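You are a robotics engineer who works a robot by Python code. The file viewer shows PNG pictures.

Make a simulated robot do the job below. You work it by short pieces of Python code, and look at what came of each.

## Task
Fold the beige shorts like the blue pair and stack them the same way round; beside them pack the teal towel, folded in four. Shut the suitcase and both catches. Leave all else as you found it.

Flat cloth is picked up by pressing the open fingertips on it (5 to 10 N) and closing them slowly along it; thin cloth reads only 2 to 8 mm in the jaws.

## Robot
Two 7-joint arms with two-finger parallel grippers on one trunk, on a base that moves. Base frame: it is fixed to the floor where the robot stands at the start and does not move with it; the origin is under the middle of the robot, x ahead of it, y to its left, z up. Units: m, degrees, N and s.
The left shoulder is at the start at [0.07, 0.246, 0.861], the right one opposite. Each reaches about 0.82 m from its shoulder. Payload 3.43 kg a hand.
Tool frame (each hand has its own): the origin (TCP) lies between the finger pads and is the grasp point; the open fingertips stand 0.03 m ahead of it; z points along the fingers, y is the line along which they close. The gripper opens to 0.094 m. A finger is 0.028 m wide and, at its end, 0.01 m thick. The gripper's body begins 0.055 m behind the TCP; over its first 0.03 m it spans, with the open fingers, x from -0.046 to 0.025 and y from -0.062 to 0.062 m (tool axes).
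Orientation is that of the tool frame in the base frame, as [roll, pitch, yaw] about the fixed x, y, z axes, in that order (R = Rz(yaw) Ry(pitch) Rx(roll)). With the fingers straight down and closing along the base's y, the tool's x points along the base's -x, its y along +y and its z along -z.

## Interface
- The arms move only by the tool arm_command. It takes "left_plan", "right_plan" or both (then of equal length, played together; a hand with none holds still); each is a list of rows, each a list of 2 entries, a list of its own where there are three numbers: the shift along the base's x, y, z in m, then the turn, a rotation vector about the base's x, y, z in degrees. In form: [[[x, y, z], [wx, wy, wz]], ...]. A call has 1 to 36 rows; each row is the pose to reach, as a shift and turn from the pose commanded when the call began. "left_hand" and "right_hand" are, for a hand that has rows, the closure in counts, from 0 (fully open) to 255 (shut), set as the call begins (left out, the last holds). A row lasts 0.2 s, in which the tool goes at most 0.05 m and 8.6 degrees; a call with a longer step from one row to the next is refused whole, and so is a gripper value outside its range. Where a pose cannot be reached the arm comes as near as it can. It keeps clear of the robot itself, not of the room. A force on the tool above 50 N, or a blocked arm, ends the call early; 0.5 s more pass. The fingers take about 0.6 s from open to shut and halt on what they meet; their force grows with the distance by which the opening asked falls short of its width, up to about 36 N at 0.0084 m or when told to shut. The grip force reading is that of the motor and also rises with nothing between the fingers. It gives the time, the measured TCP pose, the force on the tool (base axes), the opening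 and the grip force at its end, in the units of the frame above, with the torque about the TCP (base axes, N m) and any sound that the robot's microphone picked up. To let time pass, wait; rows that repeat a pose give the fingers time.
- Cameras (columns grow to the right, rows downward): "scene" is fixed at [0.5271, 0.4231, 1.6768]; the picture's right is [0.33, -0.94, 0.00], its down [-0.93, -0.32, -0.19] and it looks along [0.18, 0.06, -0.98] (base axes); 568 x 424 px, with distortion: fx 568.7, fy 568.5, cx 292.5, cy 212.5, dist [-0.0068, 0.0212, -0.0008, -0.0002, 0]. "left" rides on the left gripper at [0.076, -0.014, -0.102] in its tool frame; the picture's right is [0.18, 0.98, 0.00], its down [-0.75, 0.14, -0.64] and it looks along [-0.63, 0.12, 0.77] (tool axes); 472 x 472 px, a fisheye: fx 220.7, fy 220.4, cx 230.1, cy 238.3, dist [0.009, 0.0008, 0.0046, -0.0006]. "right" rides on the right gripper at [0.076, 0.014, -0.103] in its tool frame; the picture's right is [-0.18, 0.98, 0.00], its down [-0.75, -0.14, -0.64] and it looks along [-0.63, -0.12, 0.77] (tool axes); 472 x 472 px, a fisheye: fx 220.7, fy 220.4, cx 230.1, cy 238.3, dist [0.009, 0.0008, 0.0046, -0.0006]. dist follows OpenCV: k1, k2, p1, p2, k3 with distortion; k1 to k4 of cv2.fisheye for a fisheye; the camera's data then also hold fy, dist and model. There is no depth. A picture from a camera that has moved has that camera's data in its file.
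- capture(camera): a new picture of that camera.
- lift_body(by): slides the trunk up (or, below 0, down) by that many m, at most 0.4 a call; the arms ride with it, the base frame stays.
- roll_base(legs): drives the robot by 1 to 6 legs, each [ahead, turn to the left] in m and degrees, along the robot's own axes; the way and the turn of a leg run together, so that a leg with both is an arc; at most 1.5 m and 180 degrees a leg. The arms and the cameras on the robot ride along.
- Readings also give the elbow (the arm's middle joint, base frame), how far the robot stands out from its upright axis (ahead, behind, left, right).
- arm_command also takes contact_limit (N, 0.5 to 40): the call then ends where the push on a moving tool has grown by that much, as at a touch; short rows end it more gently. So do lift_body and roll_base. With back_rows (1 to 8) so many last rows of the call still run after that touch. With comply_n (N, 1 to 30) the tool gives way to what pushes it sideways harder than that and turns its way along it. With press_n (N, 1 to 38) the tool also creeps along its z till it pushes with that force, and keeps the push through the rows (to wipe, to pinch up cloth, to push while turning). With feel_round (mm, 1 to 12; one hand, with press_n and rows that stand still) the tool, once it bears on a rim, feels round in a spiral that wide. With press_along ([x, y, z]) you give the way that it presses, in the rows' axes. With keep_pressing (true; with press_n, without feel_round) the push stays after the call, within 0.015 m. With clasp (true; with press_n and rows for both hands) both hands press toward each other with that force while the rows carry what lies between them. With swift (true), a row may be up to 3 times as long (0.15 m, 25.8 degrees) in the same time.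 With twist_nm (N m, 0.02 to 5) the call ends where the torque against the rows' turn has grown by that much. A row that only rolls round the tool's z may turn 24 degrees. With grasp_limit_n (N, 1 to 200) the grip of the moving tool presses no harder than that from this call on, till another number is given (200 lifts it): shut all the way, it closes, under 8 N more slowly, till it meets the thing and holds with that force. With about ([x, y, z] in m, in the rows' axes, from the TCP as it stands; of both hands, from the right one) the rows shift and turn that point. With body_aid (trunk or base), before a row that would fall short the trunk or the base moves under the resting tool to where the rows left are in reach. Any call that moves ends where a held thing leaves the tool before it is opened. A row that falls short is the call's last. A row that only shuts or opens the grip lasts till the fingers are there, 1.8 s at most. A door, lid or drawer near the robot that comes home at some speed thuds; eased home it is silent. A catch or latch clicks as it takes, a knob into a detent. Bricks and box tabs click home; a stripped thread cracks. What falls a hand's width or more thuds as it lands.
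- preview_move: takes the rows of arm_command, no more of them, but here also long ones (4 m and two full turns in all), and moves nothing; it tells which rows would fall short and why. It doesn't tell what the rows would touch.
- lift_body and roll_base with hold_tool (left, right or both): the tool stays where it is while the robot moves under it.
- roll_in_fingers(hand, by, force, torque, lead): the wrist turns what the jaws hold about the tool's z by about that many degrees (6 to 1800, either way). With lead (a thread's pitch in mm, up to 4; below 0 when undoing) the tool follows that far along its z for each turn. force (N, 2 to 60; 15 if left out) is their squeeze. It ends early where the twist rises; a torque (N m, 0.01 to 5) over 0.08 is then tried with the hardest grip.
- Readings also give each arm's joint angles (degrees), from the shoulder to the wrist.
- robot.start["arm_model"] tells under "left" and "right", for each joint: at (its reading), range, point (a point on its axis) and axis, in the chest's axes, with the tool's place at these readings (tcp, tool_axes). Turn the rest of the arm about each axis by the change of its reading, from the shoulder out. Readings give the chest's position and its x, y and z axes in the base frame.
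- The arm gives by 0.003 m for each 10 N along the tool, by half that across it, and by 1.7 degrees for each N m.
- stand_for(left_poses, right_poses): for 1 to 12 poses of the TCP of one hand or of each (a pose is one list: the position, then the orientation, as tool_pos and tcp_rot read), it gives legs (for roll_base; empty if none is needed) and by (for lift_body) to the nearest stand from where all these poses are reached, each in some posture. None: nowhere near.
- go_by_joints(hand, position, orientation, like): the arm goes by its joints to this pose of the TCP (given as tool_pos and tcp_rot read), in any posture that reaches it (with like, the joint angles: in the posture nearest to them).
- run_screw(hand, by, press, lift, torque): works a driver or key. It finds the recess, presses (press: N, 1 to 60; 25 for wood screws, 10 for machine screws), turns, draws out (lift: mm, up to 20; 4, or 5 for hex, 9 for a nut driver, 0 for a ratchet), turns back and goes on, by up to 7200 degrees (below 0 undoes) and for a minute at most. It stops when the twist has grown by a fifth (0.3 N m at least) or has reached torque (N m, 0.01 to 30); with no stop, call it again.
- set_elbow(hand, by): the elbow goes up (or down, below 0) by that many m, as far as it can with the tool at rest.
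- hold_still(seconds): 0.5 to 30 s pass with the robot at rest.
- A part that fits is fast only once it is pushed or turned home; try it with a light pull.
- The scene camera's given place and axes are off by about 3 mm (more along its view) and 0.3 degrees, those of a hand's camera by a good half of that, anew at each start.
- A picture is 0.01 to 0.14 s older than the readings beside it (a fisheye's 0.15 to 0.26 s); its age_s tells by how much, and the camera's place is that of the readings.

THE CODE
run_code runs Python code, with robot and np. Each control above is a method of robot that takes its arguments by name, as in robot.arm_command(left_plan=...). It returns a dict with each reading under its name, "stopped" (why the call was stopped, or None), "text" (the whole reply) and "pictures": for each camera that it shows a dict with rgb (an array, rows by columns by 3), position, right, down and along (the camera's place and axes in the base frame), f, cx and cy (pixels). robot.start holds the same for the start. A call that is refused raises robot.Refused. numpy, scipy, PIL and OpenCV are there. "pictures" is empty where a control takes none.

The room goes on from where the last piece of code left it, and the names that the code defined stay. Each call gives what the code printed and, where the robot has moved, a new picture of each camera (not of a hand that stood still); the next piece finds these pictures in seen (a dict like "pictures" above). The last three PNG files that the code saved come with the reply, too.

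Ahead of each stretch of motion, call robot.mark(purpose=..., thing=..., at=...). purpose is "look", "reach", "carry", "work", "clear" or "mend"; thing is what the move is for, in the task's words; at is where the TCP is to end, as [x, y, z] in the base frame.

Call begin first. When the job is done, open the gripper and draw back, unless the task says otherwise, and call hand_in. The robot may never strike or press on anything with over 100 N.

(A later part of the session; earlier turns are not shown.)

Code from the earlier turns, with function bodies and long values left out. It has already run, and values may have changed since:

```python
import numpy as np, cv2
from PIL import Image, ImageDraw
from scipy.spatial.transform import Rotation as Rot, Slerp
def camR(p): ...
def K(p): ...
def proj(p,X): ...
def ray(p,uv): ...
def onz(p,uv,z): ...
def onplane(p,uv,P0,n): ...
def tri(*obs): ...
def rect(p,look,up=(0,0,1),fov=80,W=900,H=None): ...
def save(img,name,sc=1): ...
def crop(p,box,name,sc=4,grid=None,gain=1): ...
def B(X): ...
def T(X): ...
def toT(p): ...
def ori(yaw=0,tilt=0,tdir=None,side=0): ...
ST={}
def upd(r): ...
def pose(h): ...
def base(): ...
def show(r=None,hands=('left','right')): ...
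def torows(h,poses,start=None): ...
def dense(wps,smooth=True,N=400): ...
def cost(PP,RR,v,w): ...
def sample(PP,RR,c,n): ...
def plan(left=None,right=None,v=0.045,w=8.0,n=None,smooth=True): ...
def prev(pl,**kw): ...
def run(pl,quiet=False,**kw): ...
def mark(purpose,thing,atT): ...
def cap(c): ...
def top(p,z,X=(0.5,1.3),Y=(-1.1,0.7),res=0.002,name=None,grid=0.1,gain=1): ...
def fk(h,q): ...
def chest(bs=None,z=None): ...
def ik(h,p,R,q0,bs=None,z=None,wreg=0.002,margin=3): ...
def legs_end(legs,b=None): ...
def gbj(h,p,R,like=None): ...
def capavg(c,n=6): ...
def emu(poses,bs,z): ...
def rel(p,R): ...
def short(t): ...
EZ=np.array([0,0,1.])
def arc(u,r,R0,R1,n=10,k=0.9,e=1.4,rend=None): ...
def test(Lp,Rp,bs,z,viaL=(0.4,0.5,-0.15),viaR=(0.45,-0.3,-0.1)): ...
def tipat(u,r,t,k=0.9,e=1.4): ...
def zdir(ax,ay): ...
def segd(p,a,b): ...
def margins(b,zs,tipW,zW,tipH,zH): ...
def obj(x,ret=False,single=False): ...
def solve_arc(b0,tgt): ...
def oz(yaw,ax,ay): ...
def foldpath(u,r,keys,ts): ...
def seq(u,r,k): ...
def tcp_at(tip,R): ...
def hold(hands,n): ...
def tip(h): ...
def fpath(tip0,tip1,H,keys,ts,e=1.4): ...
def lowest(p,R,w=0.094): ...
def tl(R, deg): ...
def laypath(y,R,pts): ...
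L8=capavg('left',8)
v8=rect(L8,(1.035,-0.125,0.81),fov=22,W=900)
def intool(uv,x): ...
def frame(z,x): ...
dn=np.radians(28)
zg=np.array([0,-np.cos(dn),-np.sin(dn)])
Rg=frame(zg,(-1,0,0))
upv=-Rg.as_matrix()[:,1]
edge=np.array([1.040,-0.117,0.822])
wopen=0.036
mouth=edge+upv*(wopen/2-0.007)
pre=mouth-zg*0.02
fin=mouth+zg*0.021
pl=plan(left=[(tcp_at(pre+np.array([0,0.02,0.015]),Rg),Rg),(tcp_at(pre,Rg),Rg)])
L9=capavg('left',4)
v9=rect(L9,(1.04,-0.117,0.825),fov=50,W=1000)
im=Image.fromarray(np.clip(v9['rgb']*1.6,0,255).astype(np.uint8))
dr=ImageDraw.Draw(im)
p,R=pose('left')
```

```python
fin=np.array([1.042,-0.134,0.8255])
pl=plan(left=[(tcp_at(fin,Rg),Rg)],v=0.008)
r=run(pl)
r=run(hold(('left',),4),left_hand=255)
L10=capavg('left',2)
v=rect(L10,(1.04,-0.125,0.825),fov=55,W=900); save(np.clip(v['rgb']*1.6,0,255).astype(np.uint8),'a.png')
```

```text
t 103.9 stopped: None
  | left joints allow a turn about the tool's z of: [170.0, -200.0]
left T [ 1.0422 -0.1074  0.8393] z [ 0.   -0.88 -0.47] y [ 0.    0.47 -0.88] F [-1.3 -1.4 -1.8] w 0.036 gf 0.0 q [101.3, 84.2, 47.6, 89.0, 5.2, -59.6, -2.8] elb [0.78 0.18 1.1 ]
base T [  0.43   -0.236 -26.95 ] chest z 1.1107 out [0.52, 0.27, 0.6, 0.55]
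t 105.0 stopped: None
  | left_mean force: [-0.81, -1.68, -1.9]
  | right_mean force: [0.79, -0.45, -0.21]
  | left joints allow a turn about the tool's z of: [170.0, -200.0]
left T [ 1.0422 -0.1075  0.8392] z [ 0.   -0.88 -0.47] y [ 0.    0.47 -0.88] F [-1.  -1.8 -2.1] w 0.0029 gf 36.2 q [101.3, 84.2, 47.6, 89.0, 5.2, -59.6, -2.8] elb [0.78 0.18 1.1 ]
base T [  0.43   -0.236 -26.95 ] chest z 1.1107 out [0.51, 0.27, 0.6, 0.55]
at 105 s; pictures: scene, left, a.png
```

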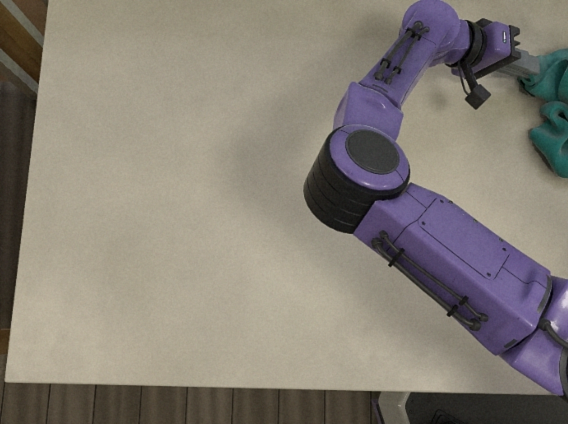

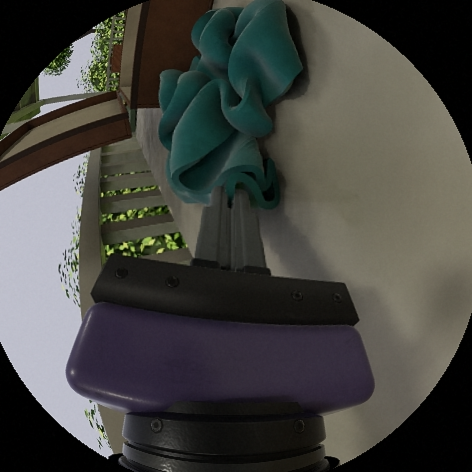

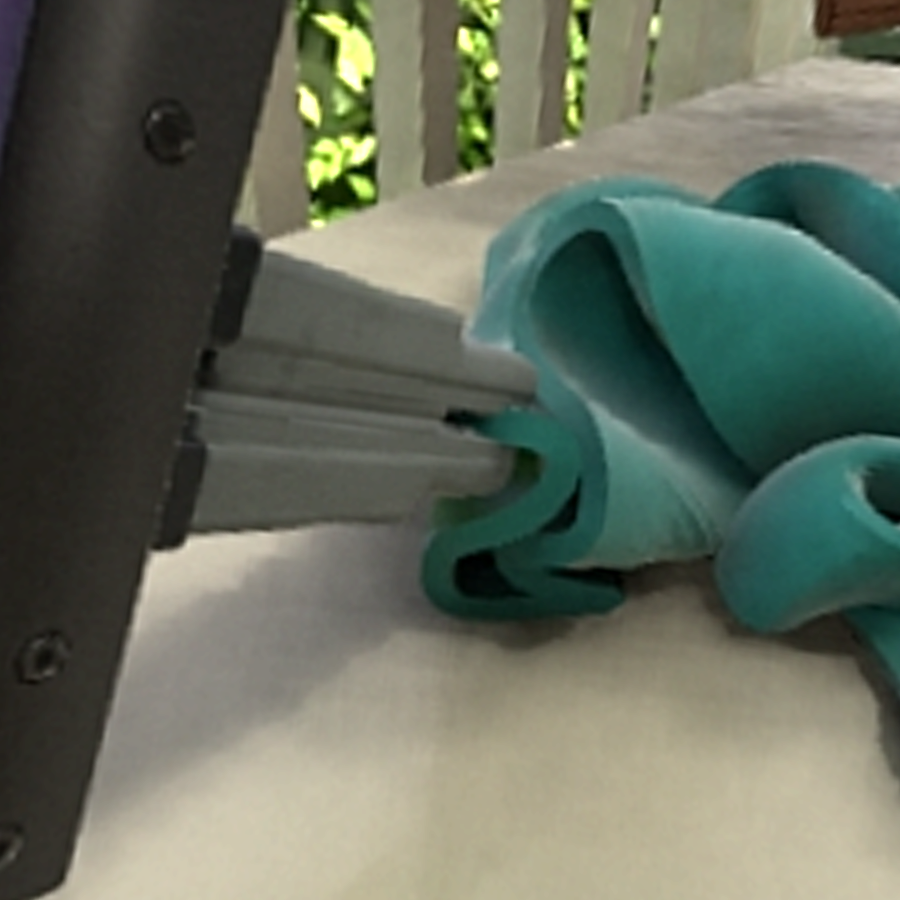

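```python
Rh=ori(-65,22)
sl=Slerp([0,1],Rot.concatenate([pose('left')[1],Rh]))
pl=plan(left=[(tcp_at((1.03,-0.10,0.90),sl(0.2)),sl(0.2)),(tcp_at((0.97,-0.02,1.03),sl(0.65)),sl(0.65)),(tcp_at((0.90,0.04,1.12),Rh),Rh)],v=0.03,w=6); rr=prev(pl)
mark('work','teal towel, unfurl',tcp_at((0.90,0.04,1.37),Rh))
r=run(pl)
S4=cap('scene'); L11=cap('left')
r=upd(robot.lift_body(by=0.25)); show(r)
save(S4,'a.png',2)
```

```text
every row is in reach
t 108.5 stopped: None
  | left joints allow a turn about the tool's z of: [220.0, -190.0]
left T [0.896  0.0504 1.1477] z [ 0.15 -0.34 -0.93] y [ 0.9   0.43 -0.01] F [ 0.2 -0.9 -2. ] w 0.0029 gf 35.8 q [113.4, 111.7, 112.8, 117.5, -2.1, -149.6, 40.1] elb [0.66 0.24 1.09]
base T [  0.431  -0.236 -26.95 ] chest z 1.1113 out [0.48, 0.27, 0.59, 0.55]
t 112.4 stopped: None
  | right hand out of reach, approached as far as the arm can: row 1
left T [0.8956 0.0504 1.2962] z [ 0.15 -0.34 -0.93] y [ 0.91  0.43 -0.01] F [-1.1 -0.6 -1.9] w 0.0029 gf 36.6 q [113.8, 111.8, 112.2, 117.6, -2.3, -149.4, 39.7] elb [0.66 0.23 1.24]
right T [ 0.7263 -0.6056  1.1459] z [ 0.14  0.   -0.99] y [-0.99 -0.   -0.14] F [ 0.1 -0.7 -0.6] w 0.0313 gf 0.0 q [124.6, 59.2, 65.9, 123.7, -48.0, -95.1, -27.5] elb [ 0.41 -0.77  1.35]
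base T [  0.43   -0.236 -26.95 ] chest z 1.2611 out [0.48, 0.27, 0.59, 0.55]
at 113 s; pictures: scene, right, left, a.png
```

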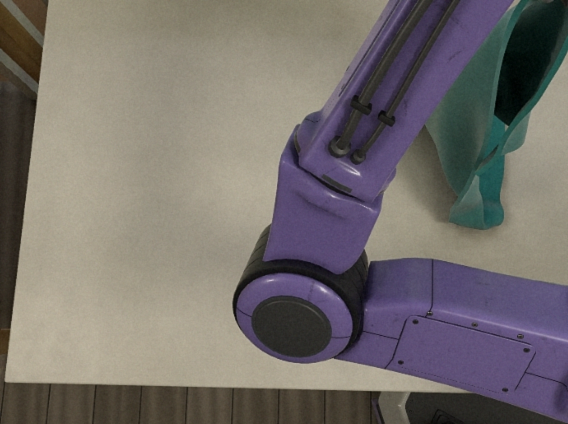

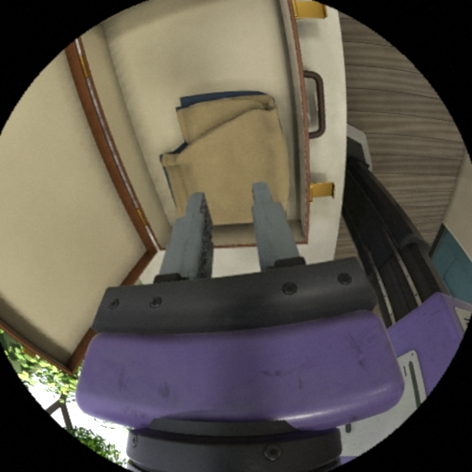

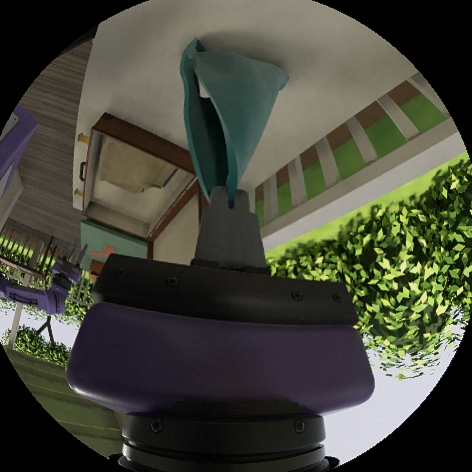

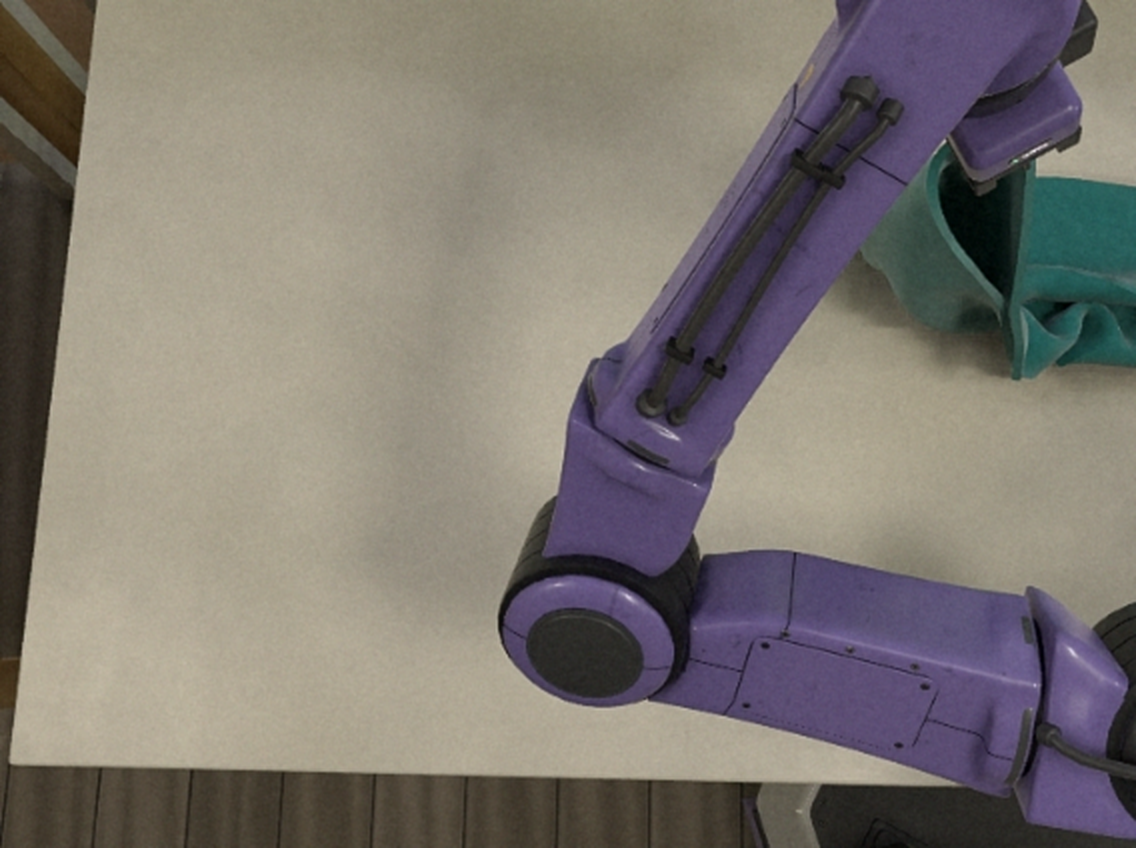

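```python
L12,S5,R8=toT(seen['left']),toT(seen['scene']),toT(seen['right'])
crop(S5,(400,0,568,250),'a.png',4,20,gain=1.5)
crop(L12,(150,20,310,230),'b.png',5,20,gain=1.8)
crop(L11,(110,10,330,230),'c.png',4,20,gain=1.8)
```

```text
at 113 s; pictures: a.png, b.png, c.png
```

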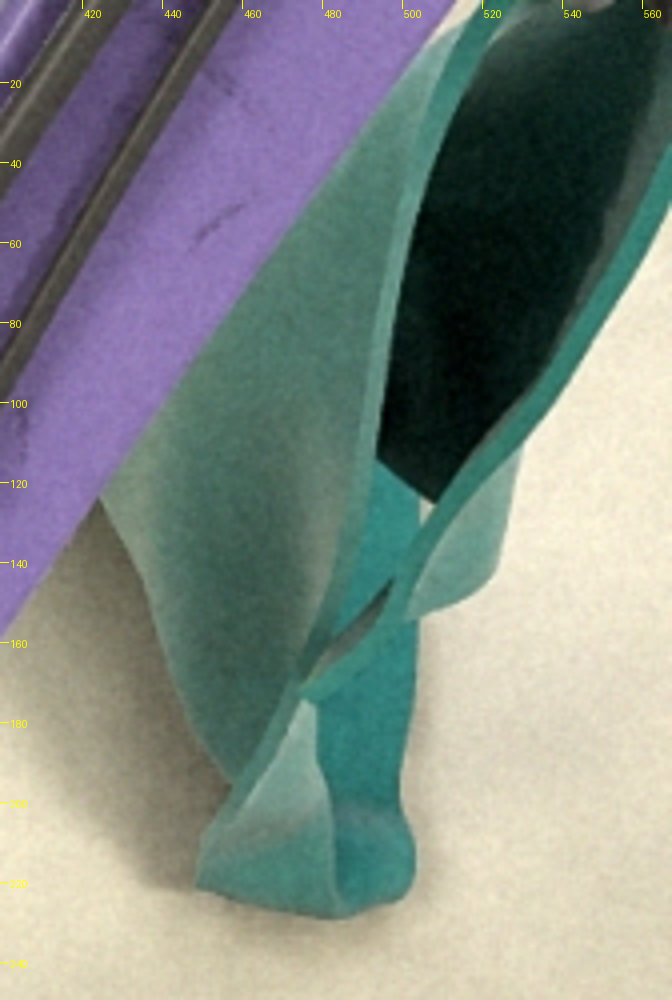

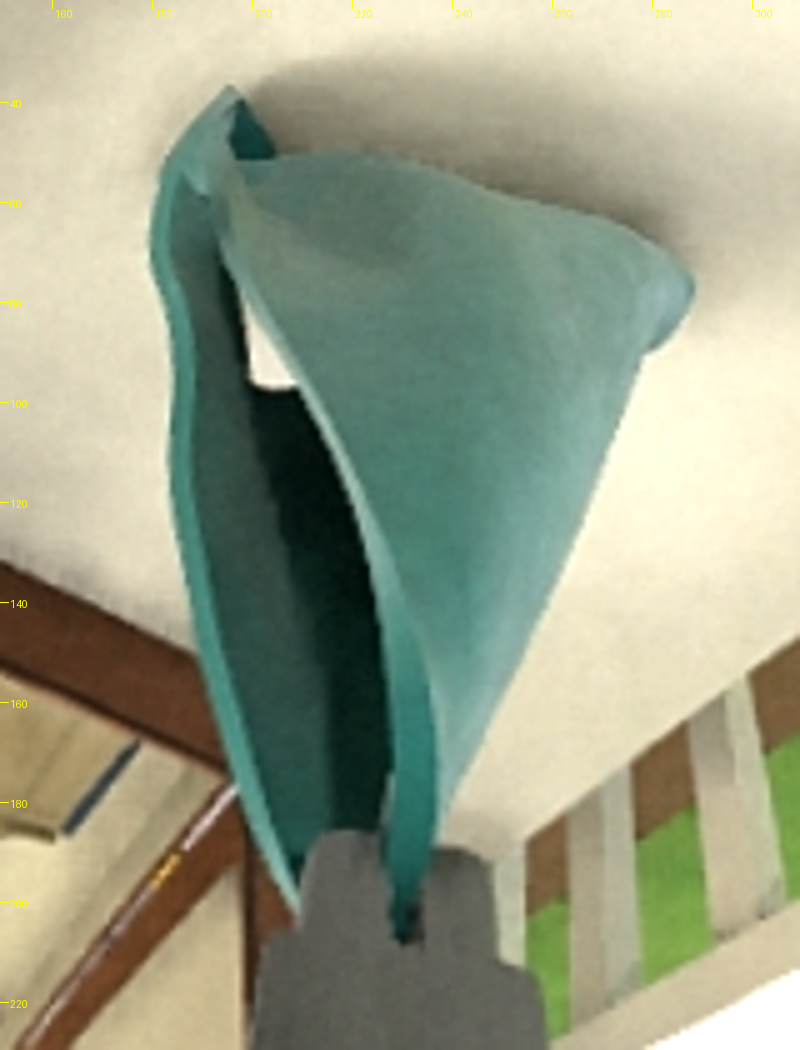

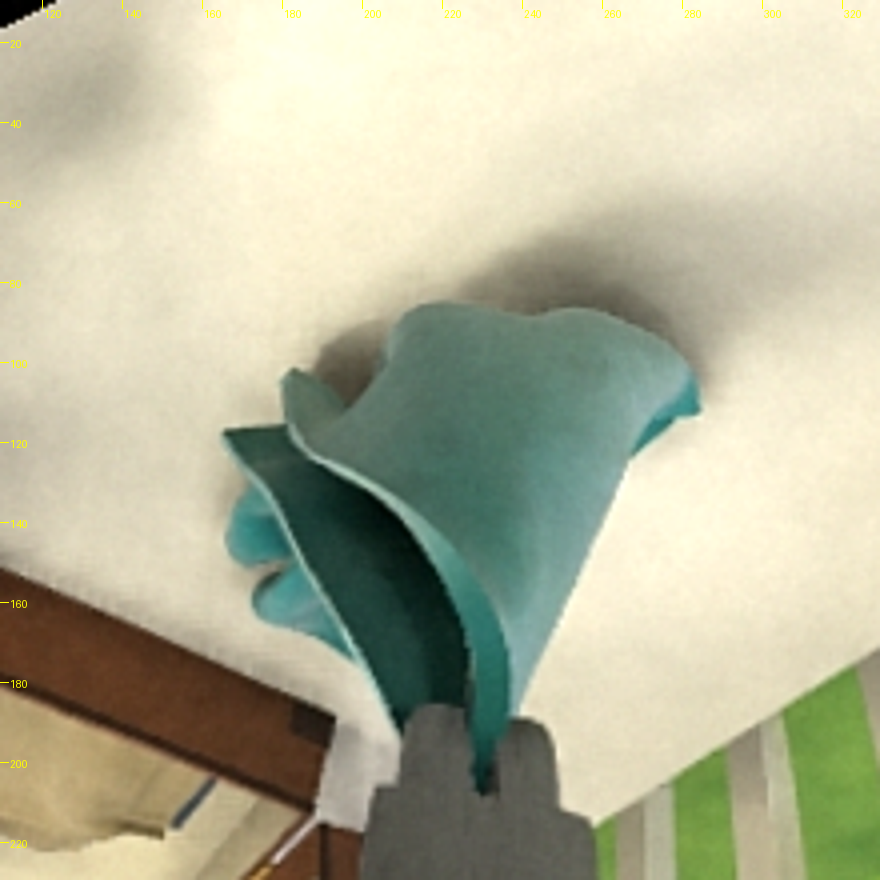

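```python
X1,e=tri((S4,(509,189)),(L11,(165.5,117.5))); print(X1,e,np.linalg.norm(X1-np.array([0.9005,0.040,1.12])))
X2,e=tri((S5,(475,173)),(L12,(185,54))); print(X2,e,np.linalg.norm(X2-tip('left')),tip('left'))
print('edge B pts',[tri((S5,a),(L12,b)) for a,b in[((500,152),(181,68)),((535,98),(185,100))]])
print('low', onz(S5,(449,220),0.785),onz(S5,(500,222),0.785),onz(L12,(196,37),0.785),onz(L12,(288,77),0.785))
```

```text
[ 0.8284 -0.058   0.9203] [7.4, 6.2] 0.23384289597933058
[0.8109 0.0289 1.0332] [2.2, 1.7] 0.25179784937146654 [0.9001 0.0401 1.2684]
edge B pts [(array([0.8202, 0.0222, 1.0835]), [2.3, 1.8]), (array([0.8464, 0.0216, 1.1633]), [8.9, 7.5])]
low [ 0.8011 -0.0048  0.785 ] [ 0.7996 -0.086   0.785 ] [ 0.7913 -0.0078  0.785 ] [1.033  0.0407 0.785 ]
at 113 s; pictures: none, as the robot has not moved
```

```python
mark('reach','teal towel, second corner',(0.81,0.0,1.04))
r=upd(robot.roll_base(legs=[[0,59]],hold_tool='left')); show(r)
R9=capavg('right',4); S6=cap('scene'); L13=cap('left')
v=rect(R9,(0.85,0.02,1.02),fov=90,W=1000); save(np.clip(v['rgb']*1.4,0,255).astype(np.uint8),'a.png')
```

```text
t 122.8 stopped: None
left T [0.8969 0.0481 1.2973] z [ 0.15 -0.34 -0.93] y [ 0.91  0.42 -0.  ] F [-0.4  0.1 -1.3] w 0.0029 gf 35.5 q [106.9, 15.1, 101.4, 64.0, -27.0, -116.7, -2.2] elb [0.57 0.19 1.35]
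right T [ 0.8981 -0.1749  1.1471] z [ 0.07  0.11 -0.99] y [-0.51 -0.85 -0.13] F [ 1.   0.6 -0.5] w 0.0313 gf 0.1 q [125.7, 58.9, 65.0, 123.5, -47.4, -95.1, -27.8] elb [ 0.87 -0.53  1.35]
base T [ 0.432 -0.237 31.55 ] chest z 1.2605 out [0.61, 0.27, 0.37, 0.55]
at 124 s; pictures: scene, right, a.png
```

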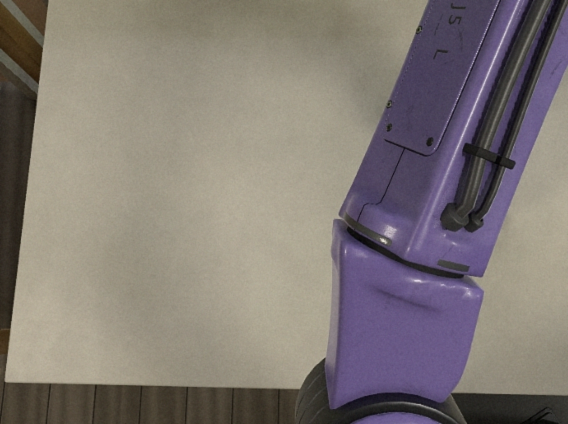

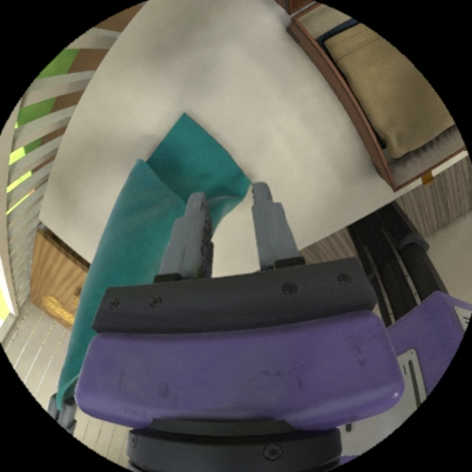

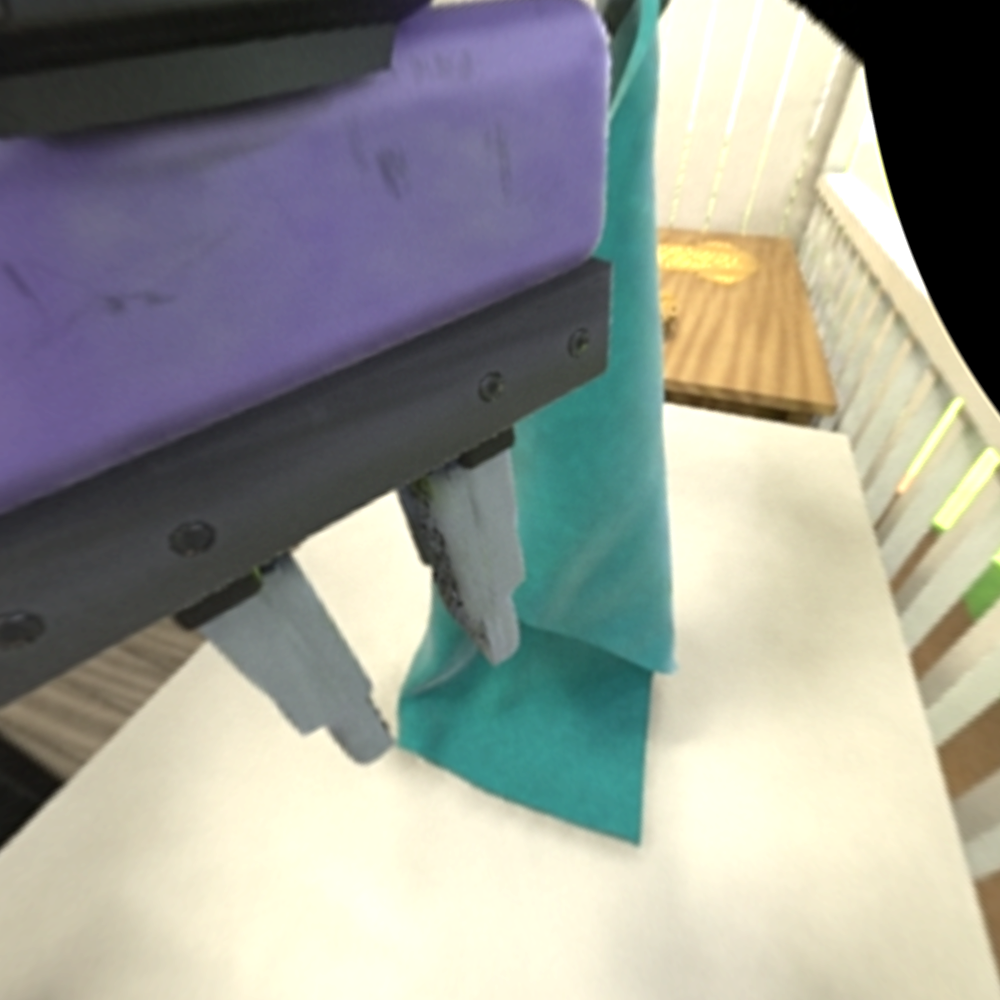

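```python
Rl=ori(35,22); Rr=ori(90,65)
pl=plan(left=[(tcp_at((0.90,0.08,1.35),ori(-40,22)),ori(-40,22)),(tcp_at((0.90,0.13,1.37),Rl),Rl)],right=[(tcp_at((0.90,-0.08,1.17),Rr),Rr)],v=0.02,w=5); rr=prev(pl); print(len(pl['left']))
if 'short' not in rr['text']:
    mark('reach','teal towel, second corner',tcp_at((0.90,-0.08,1.17),Rr))
    r=run(pl,right_hand=130)
    R9=capavg('right',4); S6=cap('scene'); L13=cap('left')
    v=rect(R9,(0.9,0.08,1.15),fov=90,W=1000); save(np.clip(v['rgb']*1.3,0,255).astype(np.uint8),'a.png')
```

```text
every row is in reach
21
t 128.5 stopped: None
  | left joints allow a turn about the tool's z of: [290.0, -120.0]
  | right joints allow a turn about the tool's z of: [300.0, -160.0]
left T [0.8913 0.1235 1.3984] z [ 0.3   0.21 -0.93] y [-0.57  0.82 -0.  ] F [-0.2 -1.1 -1.2] w 0.0029 gf 36.0 q [135.0, 11.0, 72.4, 58.4, -27.9, -112.8, 84.2] elb [0.52 0.14 1.46]
right T [ 0.9002 -0.1074  1.1831] z [ 0.    0.91 -0.42] y [-1.  0. -0.] F [ 1.7  0.3 -1.4] w 0.0464 gf 0.1 q [116.1, 79.5, 63.4, 132.1, -64.3, -25.7, -11.5] elb [ 0.83 -0.61  1.28]
base T [ 0.432 -0.237 31.55 ] chest z 1.2607 out [0.61, 0.27, 0.35, 0.6]
at 132 s; pictures: scene, right, left, a.png
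```

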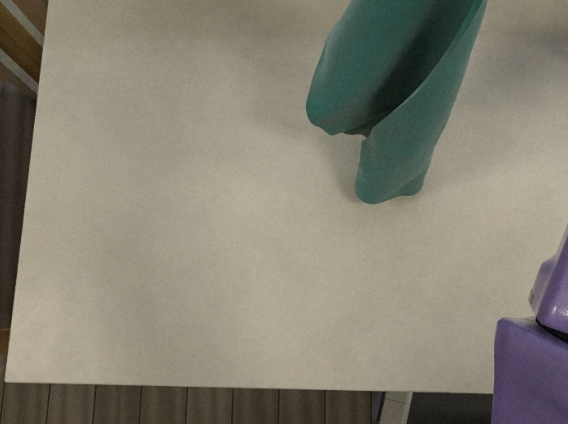

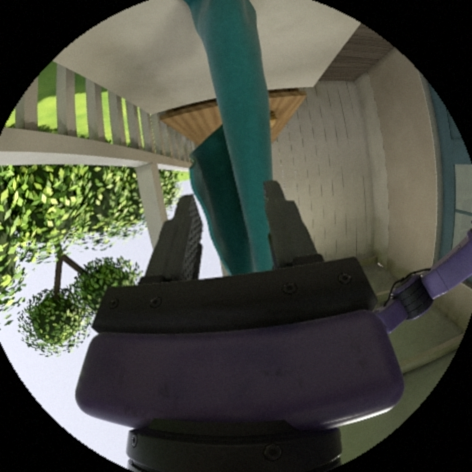

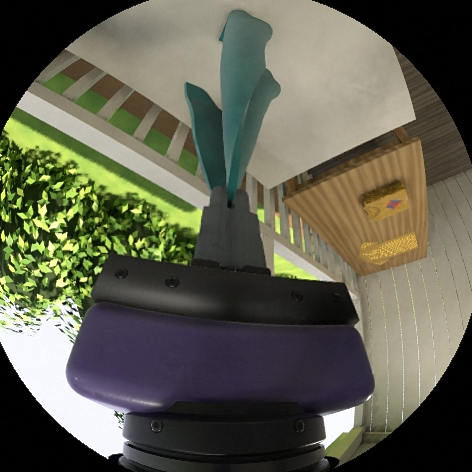

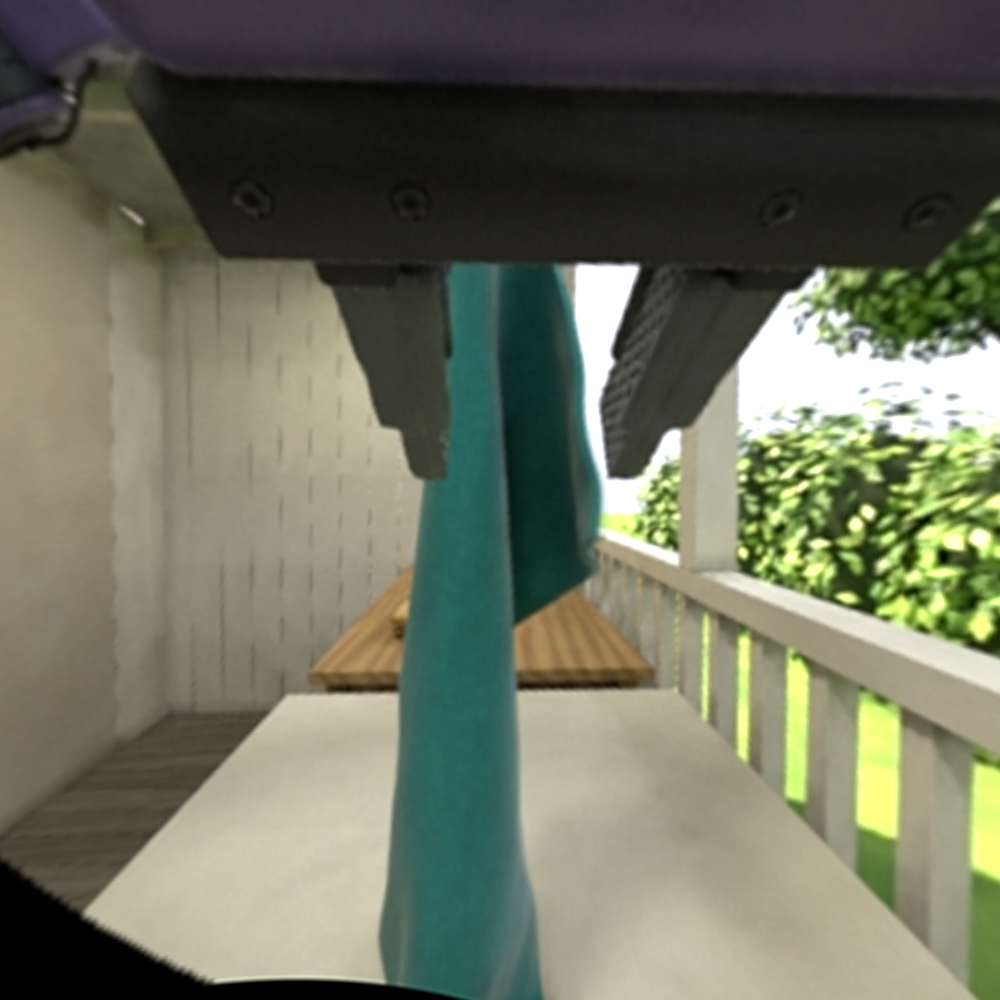

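```python
R9=capavg('right',4); L13=capavg('left',4); print(ST['clock'])
crop(R9,(165,110,265,280),'a.png',6,10,gain=2.0); crop(L13,(170,0,300,215),'b.png',5,10,gain=1.8)
print(tri((R9,(192,152)),(L13,(186,84))))
```

```text
128.5
(array([0.9671, 0.0807, 1.1079]), [7.0, 6.1])
at 132 s; pictures: a.png, b.png
```

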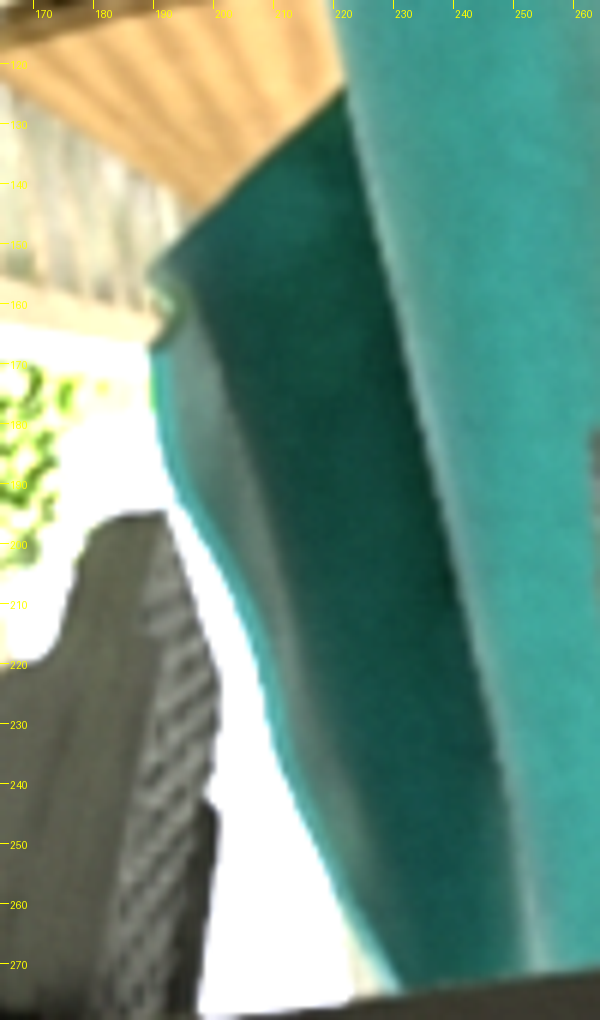

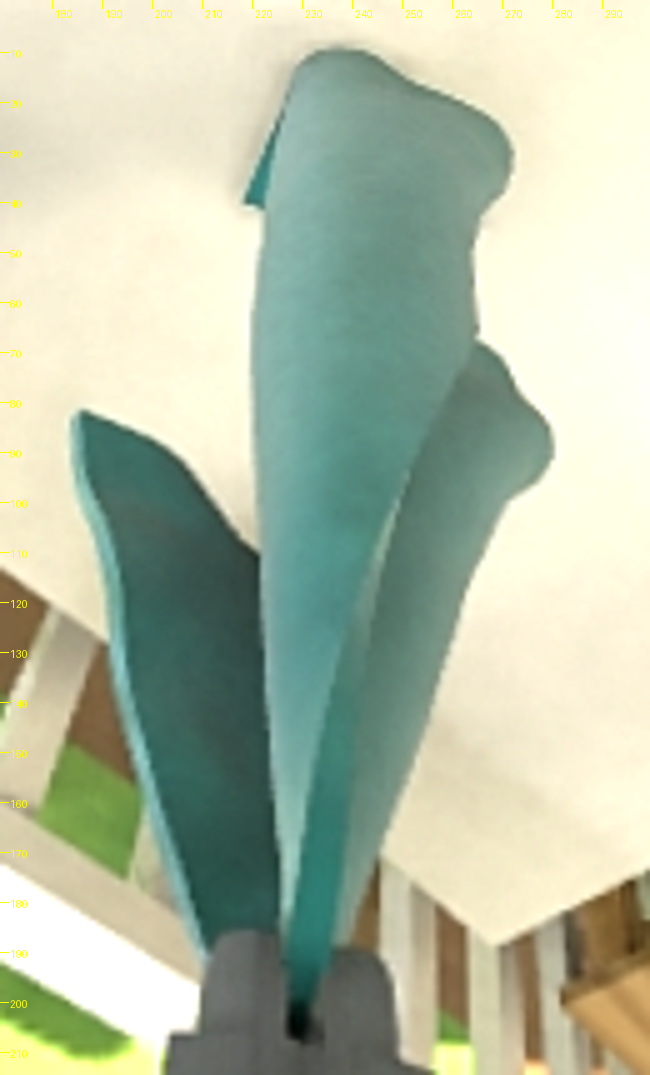

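```python
print('corner',tri((R9,(190,167)),(L13,(185,82))))
print('C bulge',tri((R9,(190,155)),(L13,(203,88))),tri((R9,(194,161)),(L13,(195,86))))
def match(pa,A,pb,Bp):
    Bp=np.array(Bp,float); D=np.concatenate([np.linspace(Bp[i],Bp[i+1],15) for i in range(len(Bp)-1)])
    for a in A:
        res=[tri((pa,a),(pb,b)) for b in D]; k=int(np.argmin([sum(r[1]) for r in res])); print(a,D[k].round(),res[k])
match(R9,[(190,172),(191,185),(196,198),(204,212),(212,238),(228,272)],L13,[(185,82),(185,95),(190,108),(193,130),(199,155),(210,190)])
print('edge C'); match(R9,[(194,161),(190,155),(200,144),(220,125)],L13,[(185,82),(203,88),(210,97),(221,111)])
print(tip('left'))
```

```text
corner (array([0.9652, 0.075 , 1.1265]), [1.6, 1.4])
C bulge (array([0.9671, 0.1061, 1.1036]), [0.3, 0.3]) (array([0.963 , 0.0925, 1.1174]), [2.3, 2.1])
(190, 172) [185.  82.] (array([0.9644, 0.0742, 1.1329]), [0.2, 0.1])
(191, 185) [185.  91.] (array([0.9683, 0.0825, 1.1512]), [0.1, 0.0])
(196, 198) [186.  98.] (array([0.9657, 0.088 , 1.1715]), [0.1, 0.1])
(204, 212) [189. 104.] (array([0.959 , 0.0936, 1.1949]), [0.0, 0.1])
(212, 238) [193. 130.] (array([0.9581, 0.1119, 1.2412]), [0.1, 0.2])
(228, 272) [207. 180.] (array([0.9466, 0.1376, 1.3155]), [0.0, 0.1])
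edge C
(194, 161) [206.  91.] (array([0.9641, 0.1115, 1.1138]), [0.0, 0.0])
(190, 155) [207.  93.] (array([0.9703, 0.118 , 1.1018]), [0.0, 0.0])
(200, 144) [203.  88.] (array([0.9595, 0.1082, 1.0934]), [6.9, 6.2])
(220, 125) [203.  88.] (array([0.9428, 0.107 , 1.0789]), [20.6, 18.0])
[0.9004 0.1299 1.3705]
at 132 s; pictures: none, as the robot has not moved
```

```python
Rr=ori(90,90)
pl=plan(right=[(tcp_at((0.955,-0.01,1.14),ori(90,86)),ori(90,86)),(tcp_at((0.965,0.05,1.135),Rr),Rr)],v=0.025,w=6); rr=prev(pl)
mark('reach','teal towel, second corner',tcp_at((0.965,0.10,1.135),Rr))
r=run(pl)
R10=capavg('right',4); L14=capavg('left',2)
crop(R10,(150,110,310,290),'a.png',5,10,gain=1.8); crop(L14,(150,30,290,215),'b.png',5,10,gain=1.8)
print(proj(R10,(0.965,0.074,1.129)),proj(L14,(0.965,0.074,1.129)))
```

```text
every row is in reach
t 134.0 stopped: None
  | right joints allow a turn about the tool's z of: [330.0, -130.0]
right T [0.965  0.0197 1.1349] z [-0.  1.  0.] y [-1. -0. -0.] F [ 1.9  0.9 -1. ] w 0.0464 gf 0.1 q [54.1, 50.3, 113.5, 102.0, -15.6, -13.0, -90.7] elb [ 0.87 -0.49  1.15]
base T [ 0.432 -0.237 31.55 ] chest z 1.2607 out [0.64, 0.27, 0.35, 0.53]
[229.0828 179.4218] [185.1642  81.1253]
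at 134 s; pictures: scene, right, a.png, b.png
```

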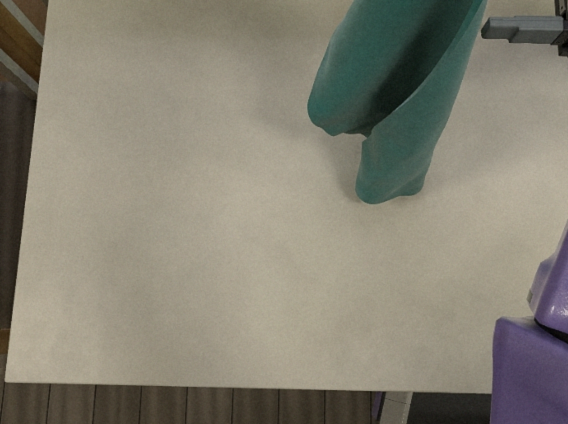

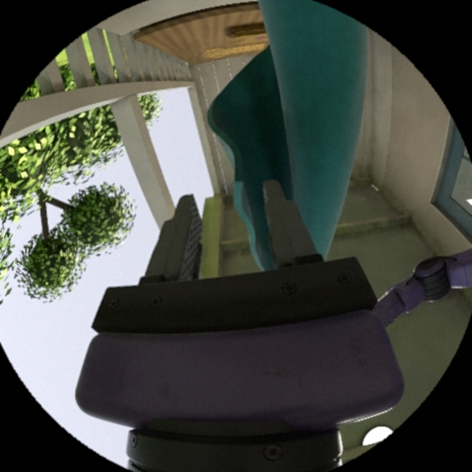

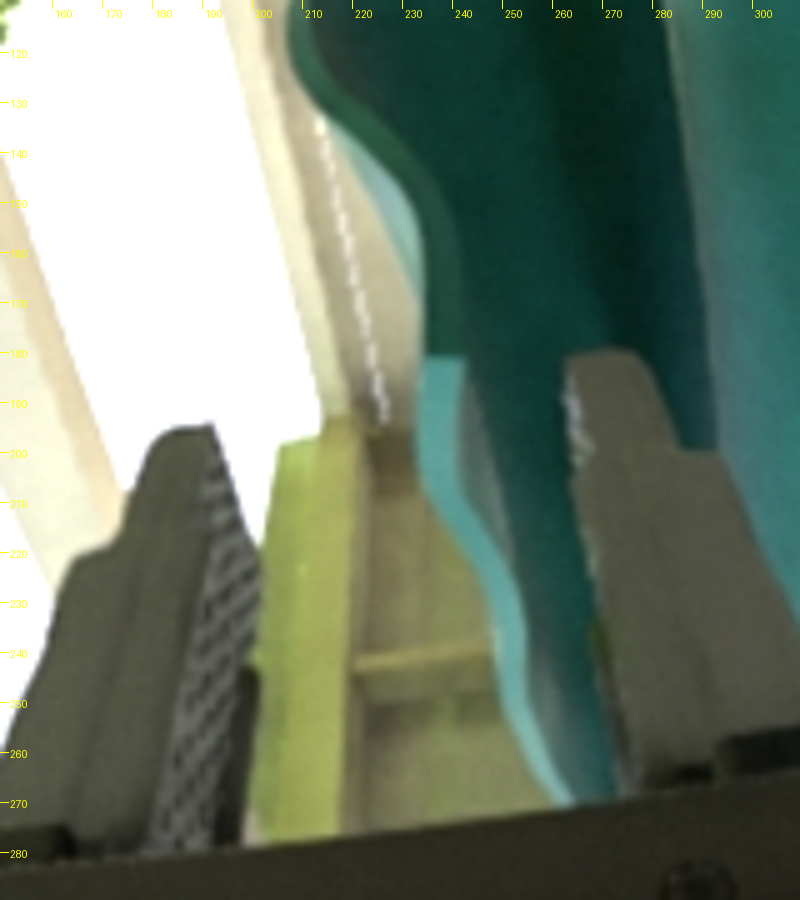

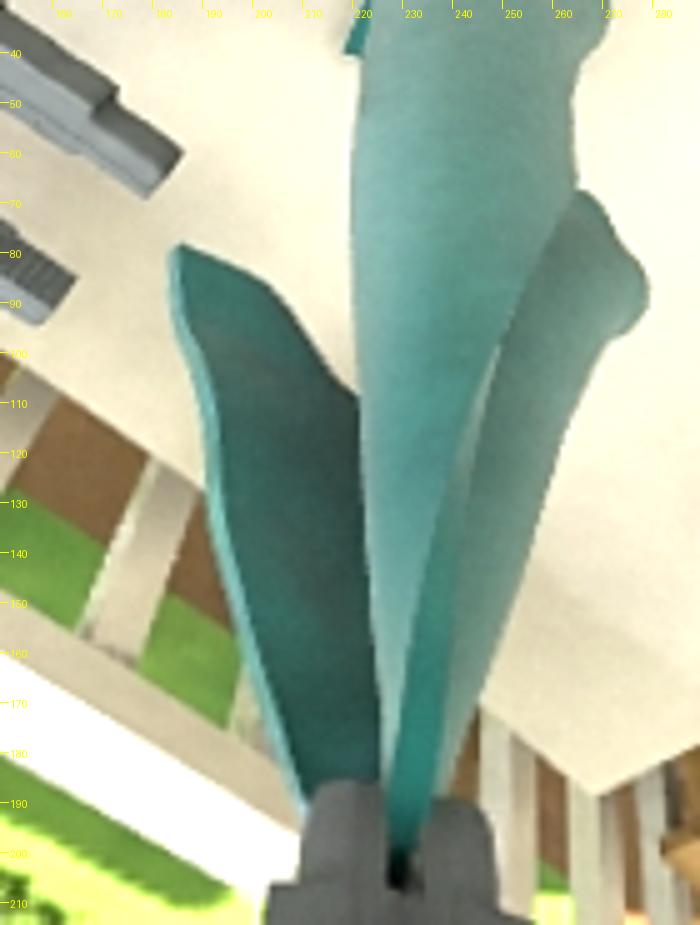

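```python
Xc,e=tri((R10,(238,181)),(L14,(185.5,79))); print(Xc,e)
fin=np.array([Xc[0],Xc[1]+0.024,Xc[2]+0.006]); print(fin)
r=run(plan(right=[(tcp_at(fin,Rr),Rr)],v=0.015))
r=run(hold(('right',),4),right_hand=255)
R11=cap('right'); L15=cap('left')
crop(R11,(150,90,310,290),'a.png',4,10,gain=1.8); crop(L15,(130,30,290,215),'b.png',4,10,gain=1.8)
```

```text
[0.9595 0.0722 1.1313] [1.5, 0.8]
[0.9595 0.0962 1.1373]
t 135.8 stopped: None
  | right joints allow a turn about the tool's z of: [330.0, -130.0]
right T [0.9588 0.0665 1.1376] z [-0.  1.  0.] y [-1. -0. -0.] F [ 1.4  0.5 -1.3] w 0.0464 gf 0.1 q [59.2, 42.4, 109.1, 96.2, -17.6, -9.6, -90.0] elb [ 0.88 -0.45  1.15]
base T [ 0.432 -0.237 31.55 ] chest z 1.2607 out [0.66, 0.27, 0.35, 0.5]
t 137.3 stopped: None
  | left_mean force: [0.11, -0.87, -2.19]
  | right_mean force: [1.36, 1.08, -1.39]
  | right joints allow a turn about the tool's z of: [330.0, -130.0]
right T [0.9592 0.0667 1.1372] z [-0.  1.  0.] y [-1. -0. -0.] F [ 1.4  0.7 -1.5] w 0.0072 gf 35.9 q [59.2, 42.3, 109.1, 96.1, -17.6, -9.6, -90.1] elb [ 0.88 -0.45  1.15]
base T [ 0.432 -0.237 31.55 ] chest z 1.2607 out [0.64, 0.27, 0.35, 0.5]
at 138 s; pictures: scene, right, a.png, b.png
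```

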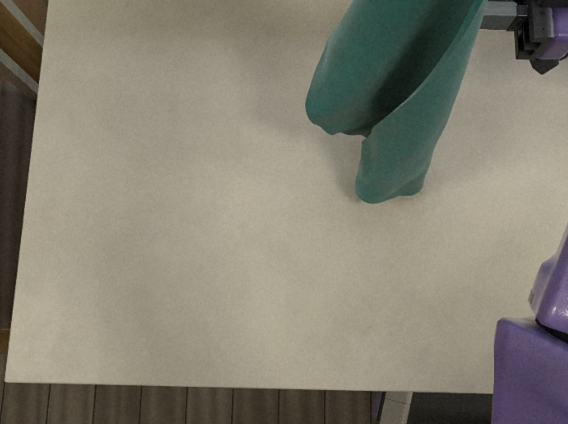

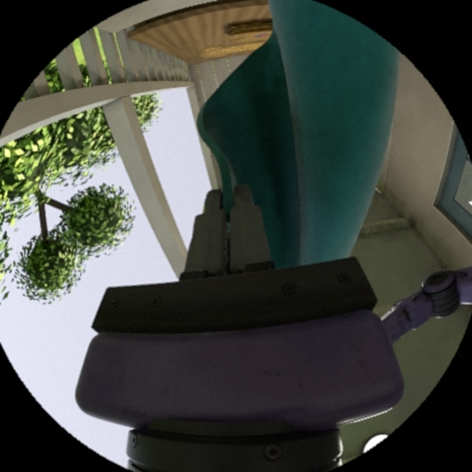

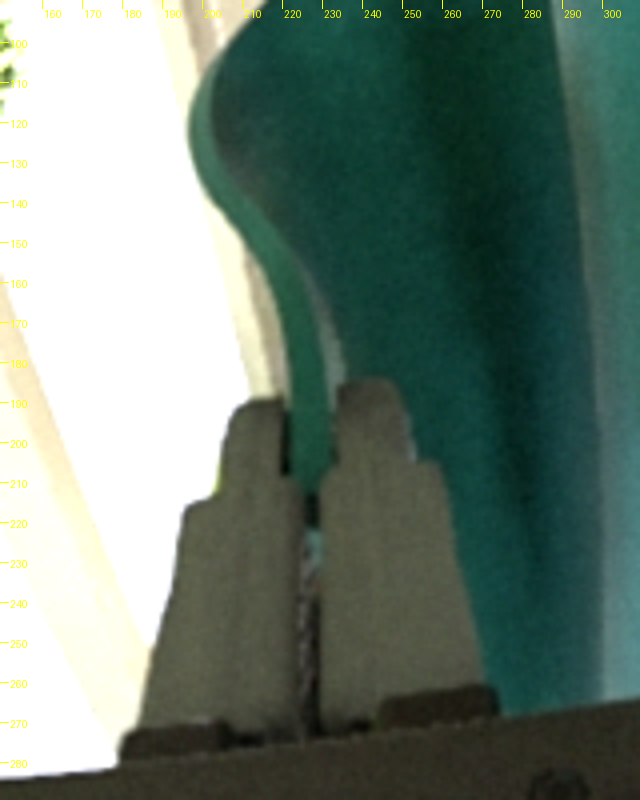

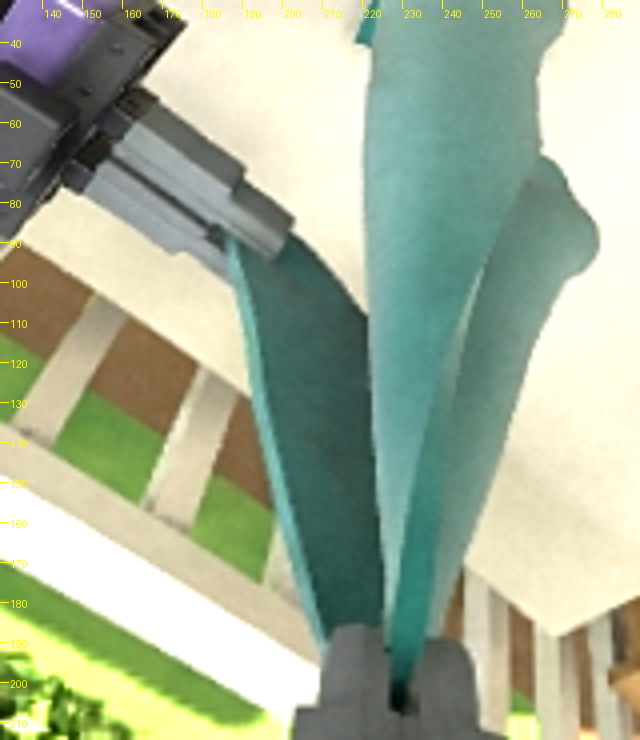

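```python
HW=31.5; OW=np.array([0.432,-0.237,0]); FW=np.array([np.cos(np.radians(HW)),np.sin(np.radians(HW)),0]); LW=np.array([-FW[1],FW[0],0])
def Wp(f,l,z): return OW+FW*f+LW*l+EZ*z
def toW(X): d=np.asarray(X)-OW; return np.array([d@FW,d@LW,d[2]]).round(4)
def lean(R,deg): return Rot.from_rotvec(-LW*np.radians(deg))*R   # fingers toward +f
RLh,RRh=ori(HW-90,48),ori(HW+90,25)
tL,tR=tip('left'),tip('right'); m0=(tL+tR)/2; d0=tL-tR; m1=Wp(0.42,0,1.335); D1=0.243
ax=np.cross(d0,LW); ang=np.arctan2(np.linalg.norm(ax),d0@LW); ax/=np.linalg.norm(ax)
sl=Slerp([0,1],Rot.concatenate([pose('left')[1],RLh])); sr=Slerp([0,1],Rot.concatenate([pose('right')[1],RRh]))
pL,pR=[],[]
for t in np.linspace(0,1,19)[1:]:
    s=t*t*(3-2*t)*0.5+t*0.5
    d=Rot.from_rotvec(ax*ang*s).apply(d0/np.linalg.norm(d0))*((1-s)*np.linalg.norm(d0)+s*D1-0.008*np.sin(np.pi*s)); m=m0+(m1-m0)*s+EZ*0.02*np.sin(np.pi*s)
    pL.append((tcp_at(m+d/2,sl(s)),sl(s))); pR.append((tcp_at(m-d/2,sr(s)),sr(s)))
def pair(pts,D=0.243,dl=0):
    return ([(tcp_at(Wp(f,dl+D/2,z),lean(RLh,t)),lean(RLh,t)) for f,z,t in pts],[(tcp_at(Wp(f,dl-D/2,z),lean(RRh,t)),lean(RRh,t)) for f,z,t in pts])
a_,b_=pair([(0.35,1.30,0),(0.45,1.2,0),(0.66,1.04,0),(0.55,0.93,20),(0.42,0.82,45)])
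rr=prev(dict(left=pL+a_,right=pR+b_))
if 'short' not in rr['text']:
    mark('work','teal towel, spread',pR[-1][0])
    r=run(dict(left=pL,right=pR))
```

```text
every row is in reach
t 141.8 stopped: None
  | left joints allow a turn about the tool's z of: [180.0, -210.0]
  | right joints allow a turn about the tool's z of: [200.0, -230.0]
left T [0.7141 0.1054 1.3559] z [ 0.39 -0.64 -0.67] y [ 0.85  0.53 -0.  ] F [ 0.9 -0.6 -1.2] w 0.0029 gf 36.2 q [108.7, 62.9, 105.8, 107.4, -13.2, -93.7, -7.0] elb [0.35 0.29 1.32]
right T [ 0.86   -0.132   1.3627] z [-0.21  0.36 -0.91] y [-0.86 -0.52 -0.  ] F [ 0.6  0.5 -1.8] w 0.0068 gf 35.8 q [155.4, 45.2, 55.8, 100.5, 1.1, -98.5, -13.3] elb [ 0.81 -0.51  1.46]
base T [ 0.432 -0.237 31.55 ] chest z 1.2606 out [0.48, 0.27, 0.56, 0.51]
at 142 s; pictures: scene, right, left
```

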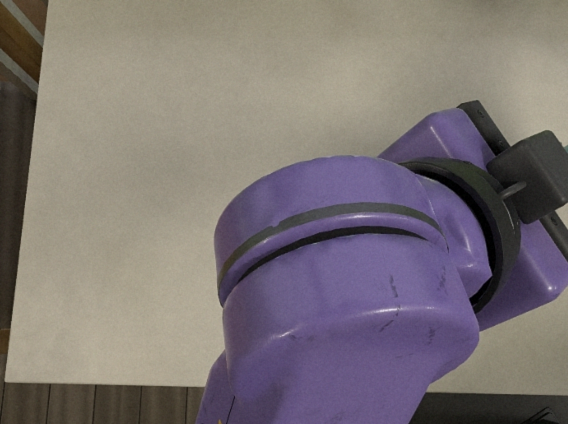

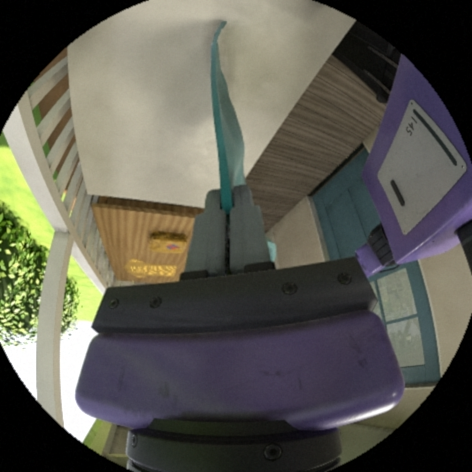

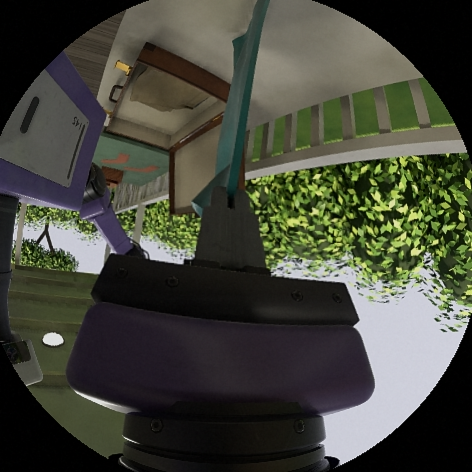

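```python
R12,L16=capavg('right',2),capavg('left',2)
crop(R12,(170,0,300,280),'a.png',4,20,gain=1.6); crop(L16,(170,0,300,260),'b.png',4,20,gain=1.6)
X,e=tri((R12,(226,21)),(L16,(233,40))); print(toW(X),e)
for l in(-0.14,-0.15): print(toW(onplane(R12,(226,21),Wp(0,l,0),LW)),toW(onplane(L16,(233,40),Wp(0,l,0),LW)))
for l in(-0.05,0,0.05): print(toW(onplane(L16,(193,204),Wp(0,l,0),LW)),toW(onplane(R12,(276,244),Wp(0,l,0),LW)))
```

```text
[ 0.3872 -0.1491  0.8152] [0.0, 0.1]
[ 0.3854 -0.14    0.7586] [ 0.3877 -0.14    0.8272]
[ 0.3872 -0.15    0.8212] [ 0.3872 -0.15    0.814 ]
[ 0.3827 -0.05    1.313 ] [ 0.3894 -0.05    1.3418]
[ 0.3863 -0.      1.3215] [ 0.3854 -0.      1.321 ]
[0.3899 0.05   1.3301] [0.3814 0.05   1.3002]
at 146 s; pictures: a.png, b.png
```

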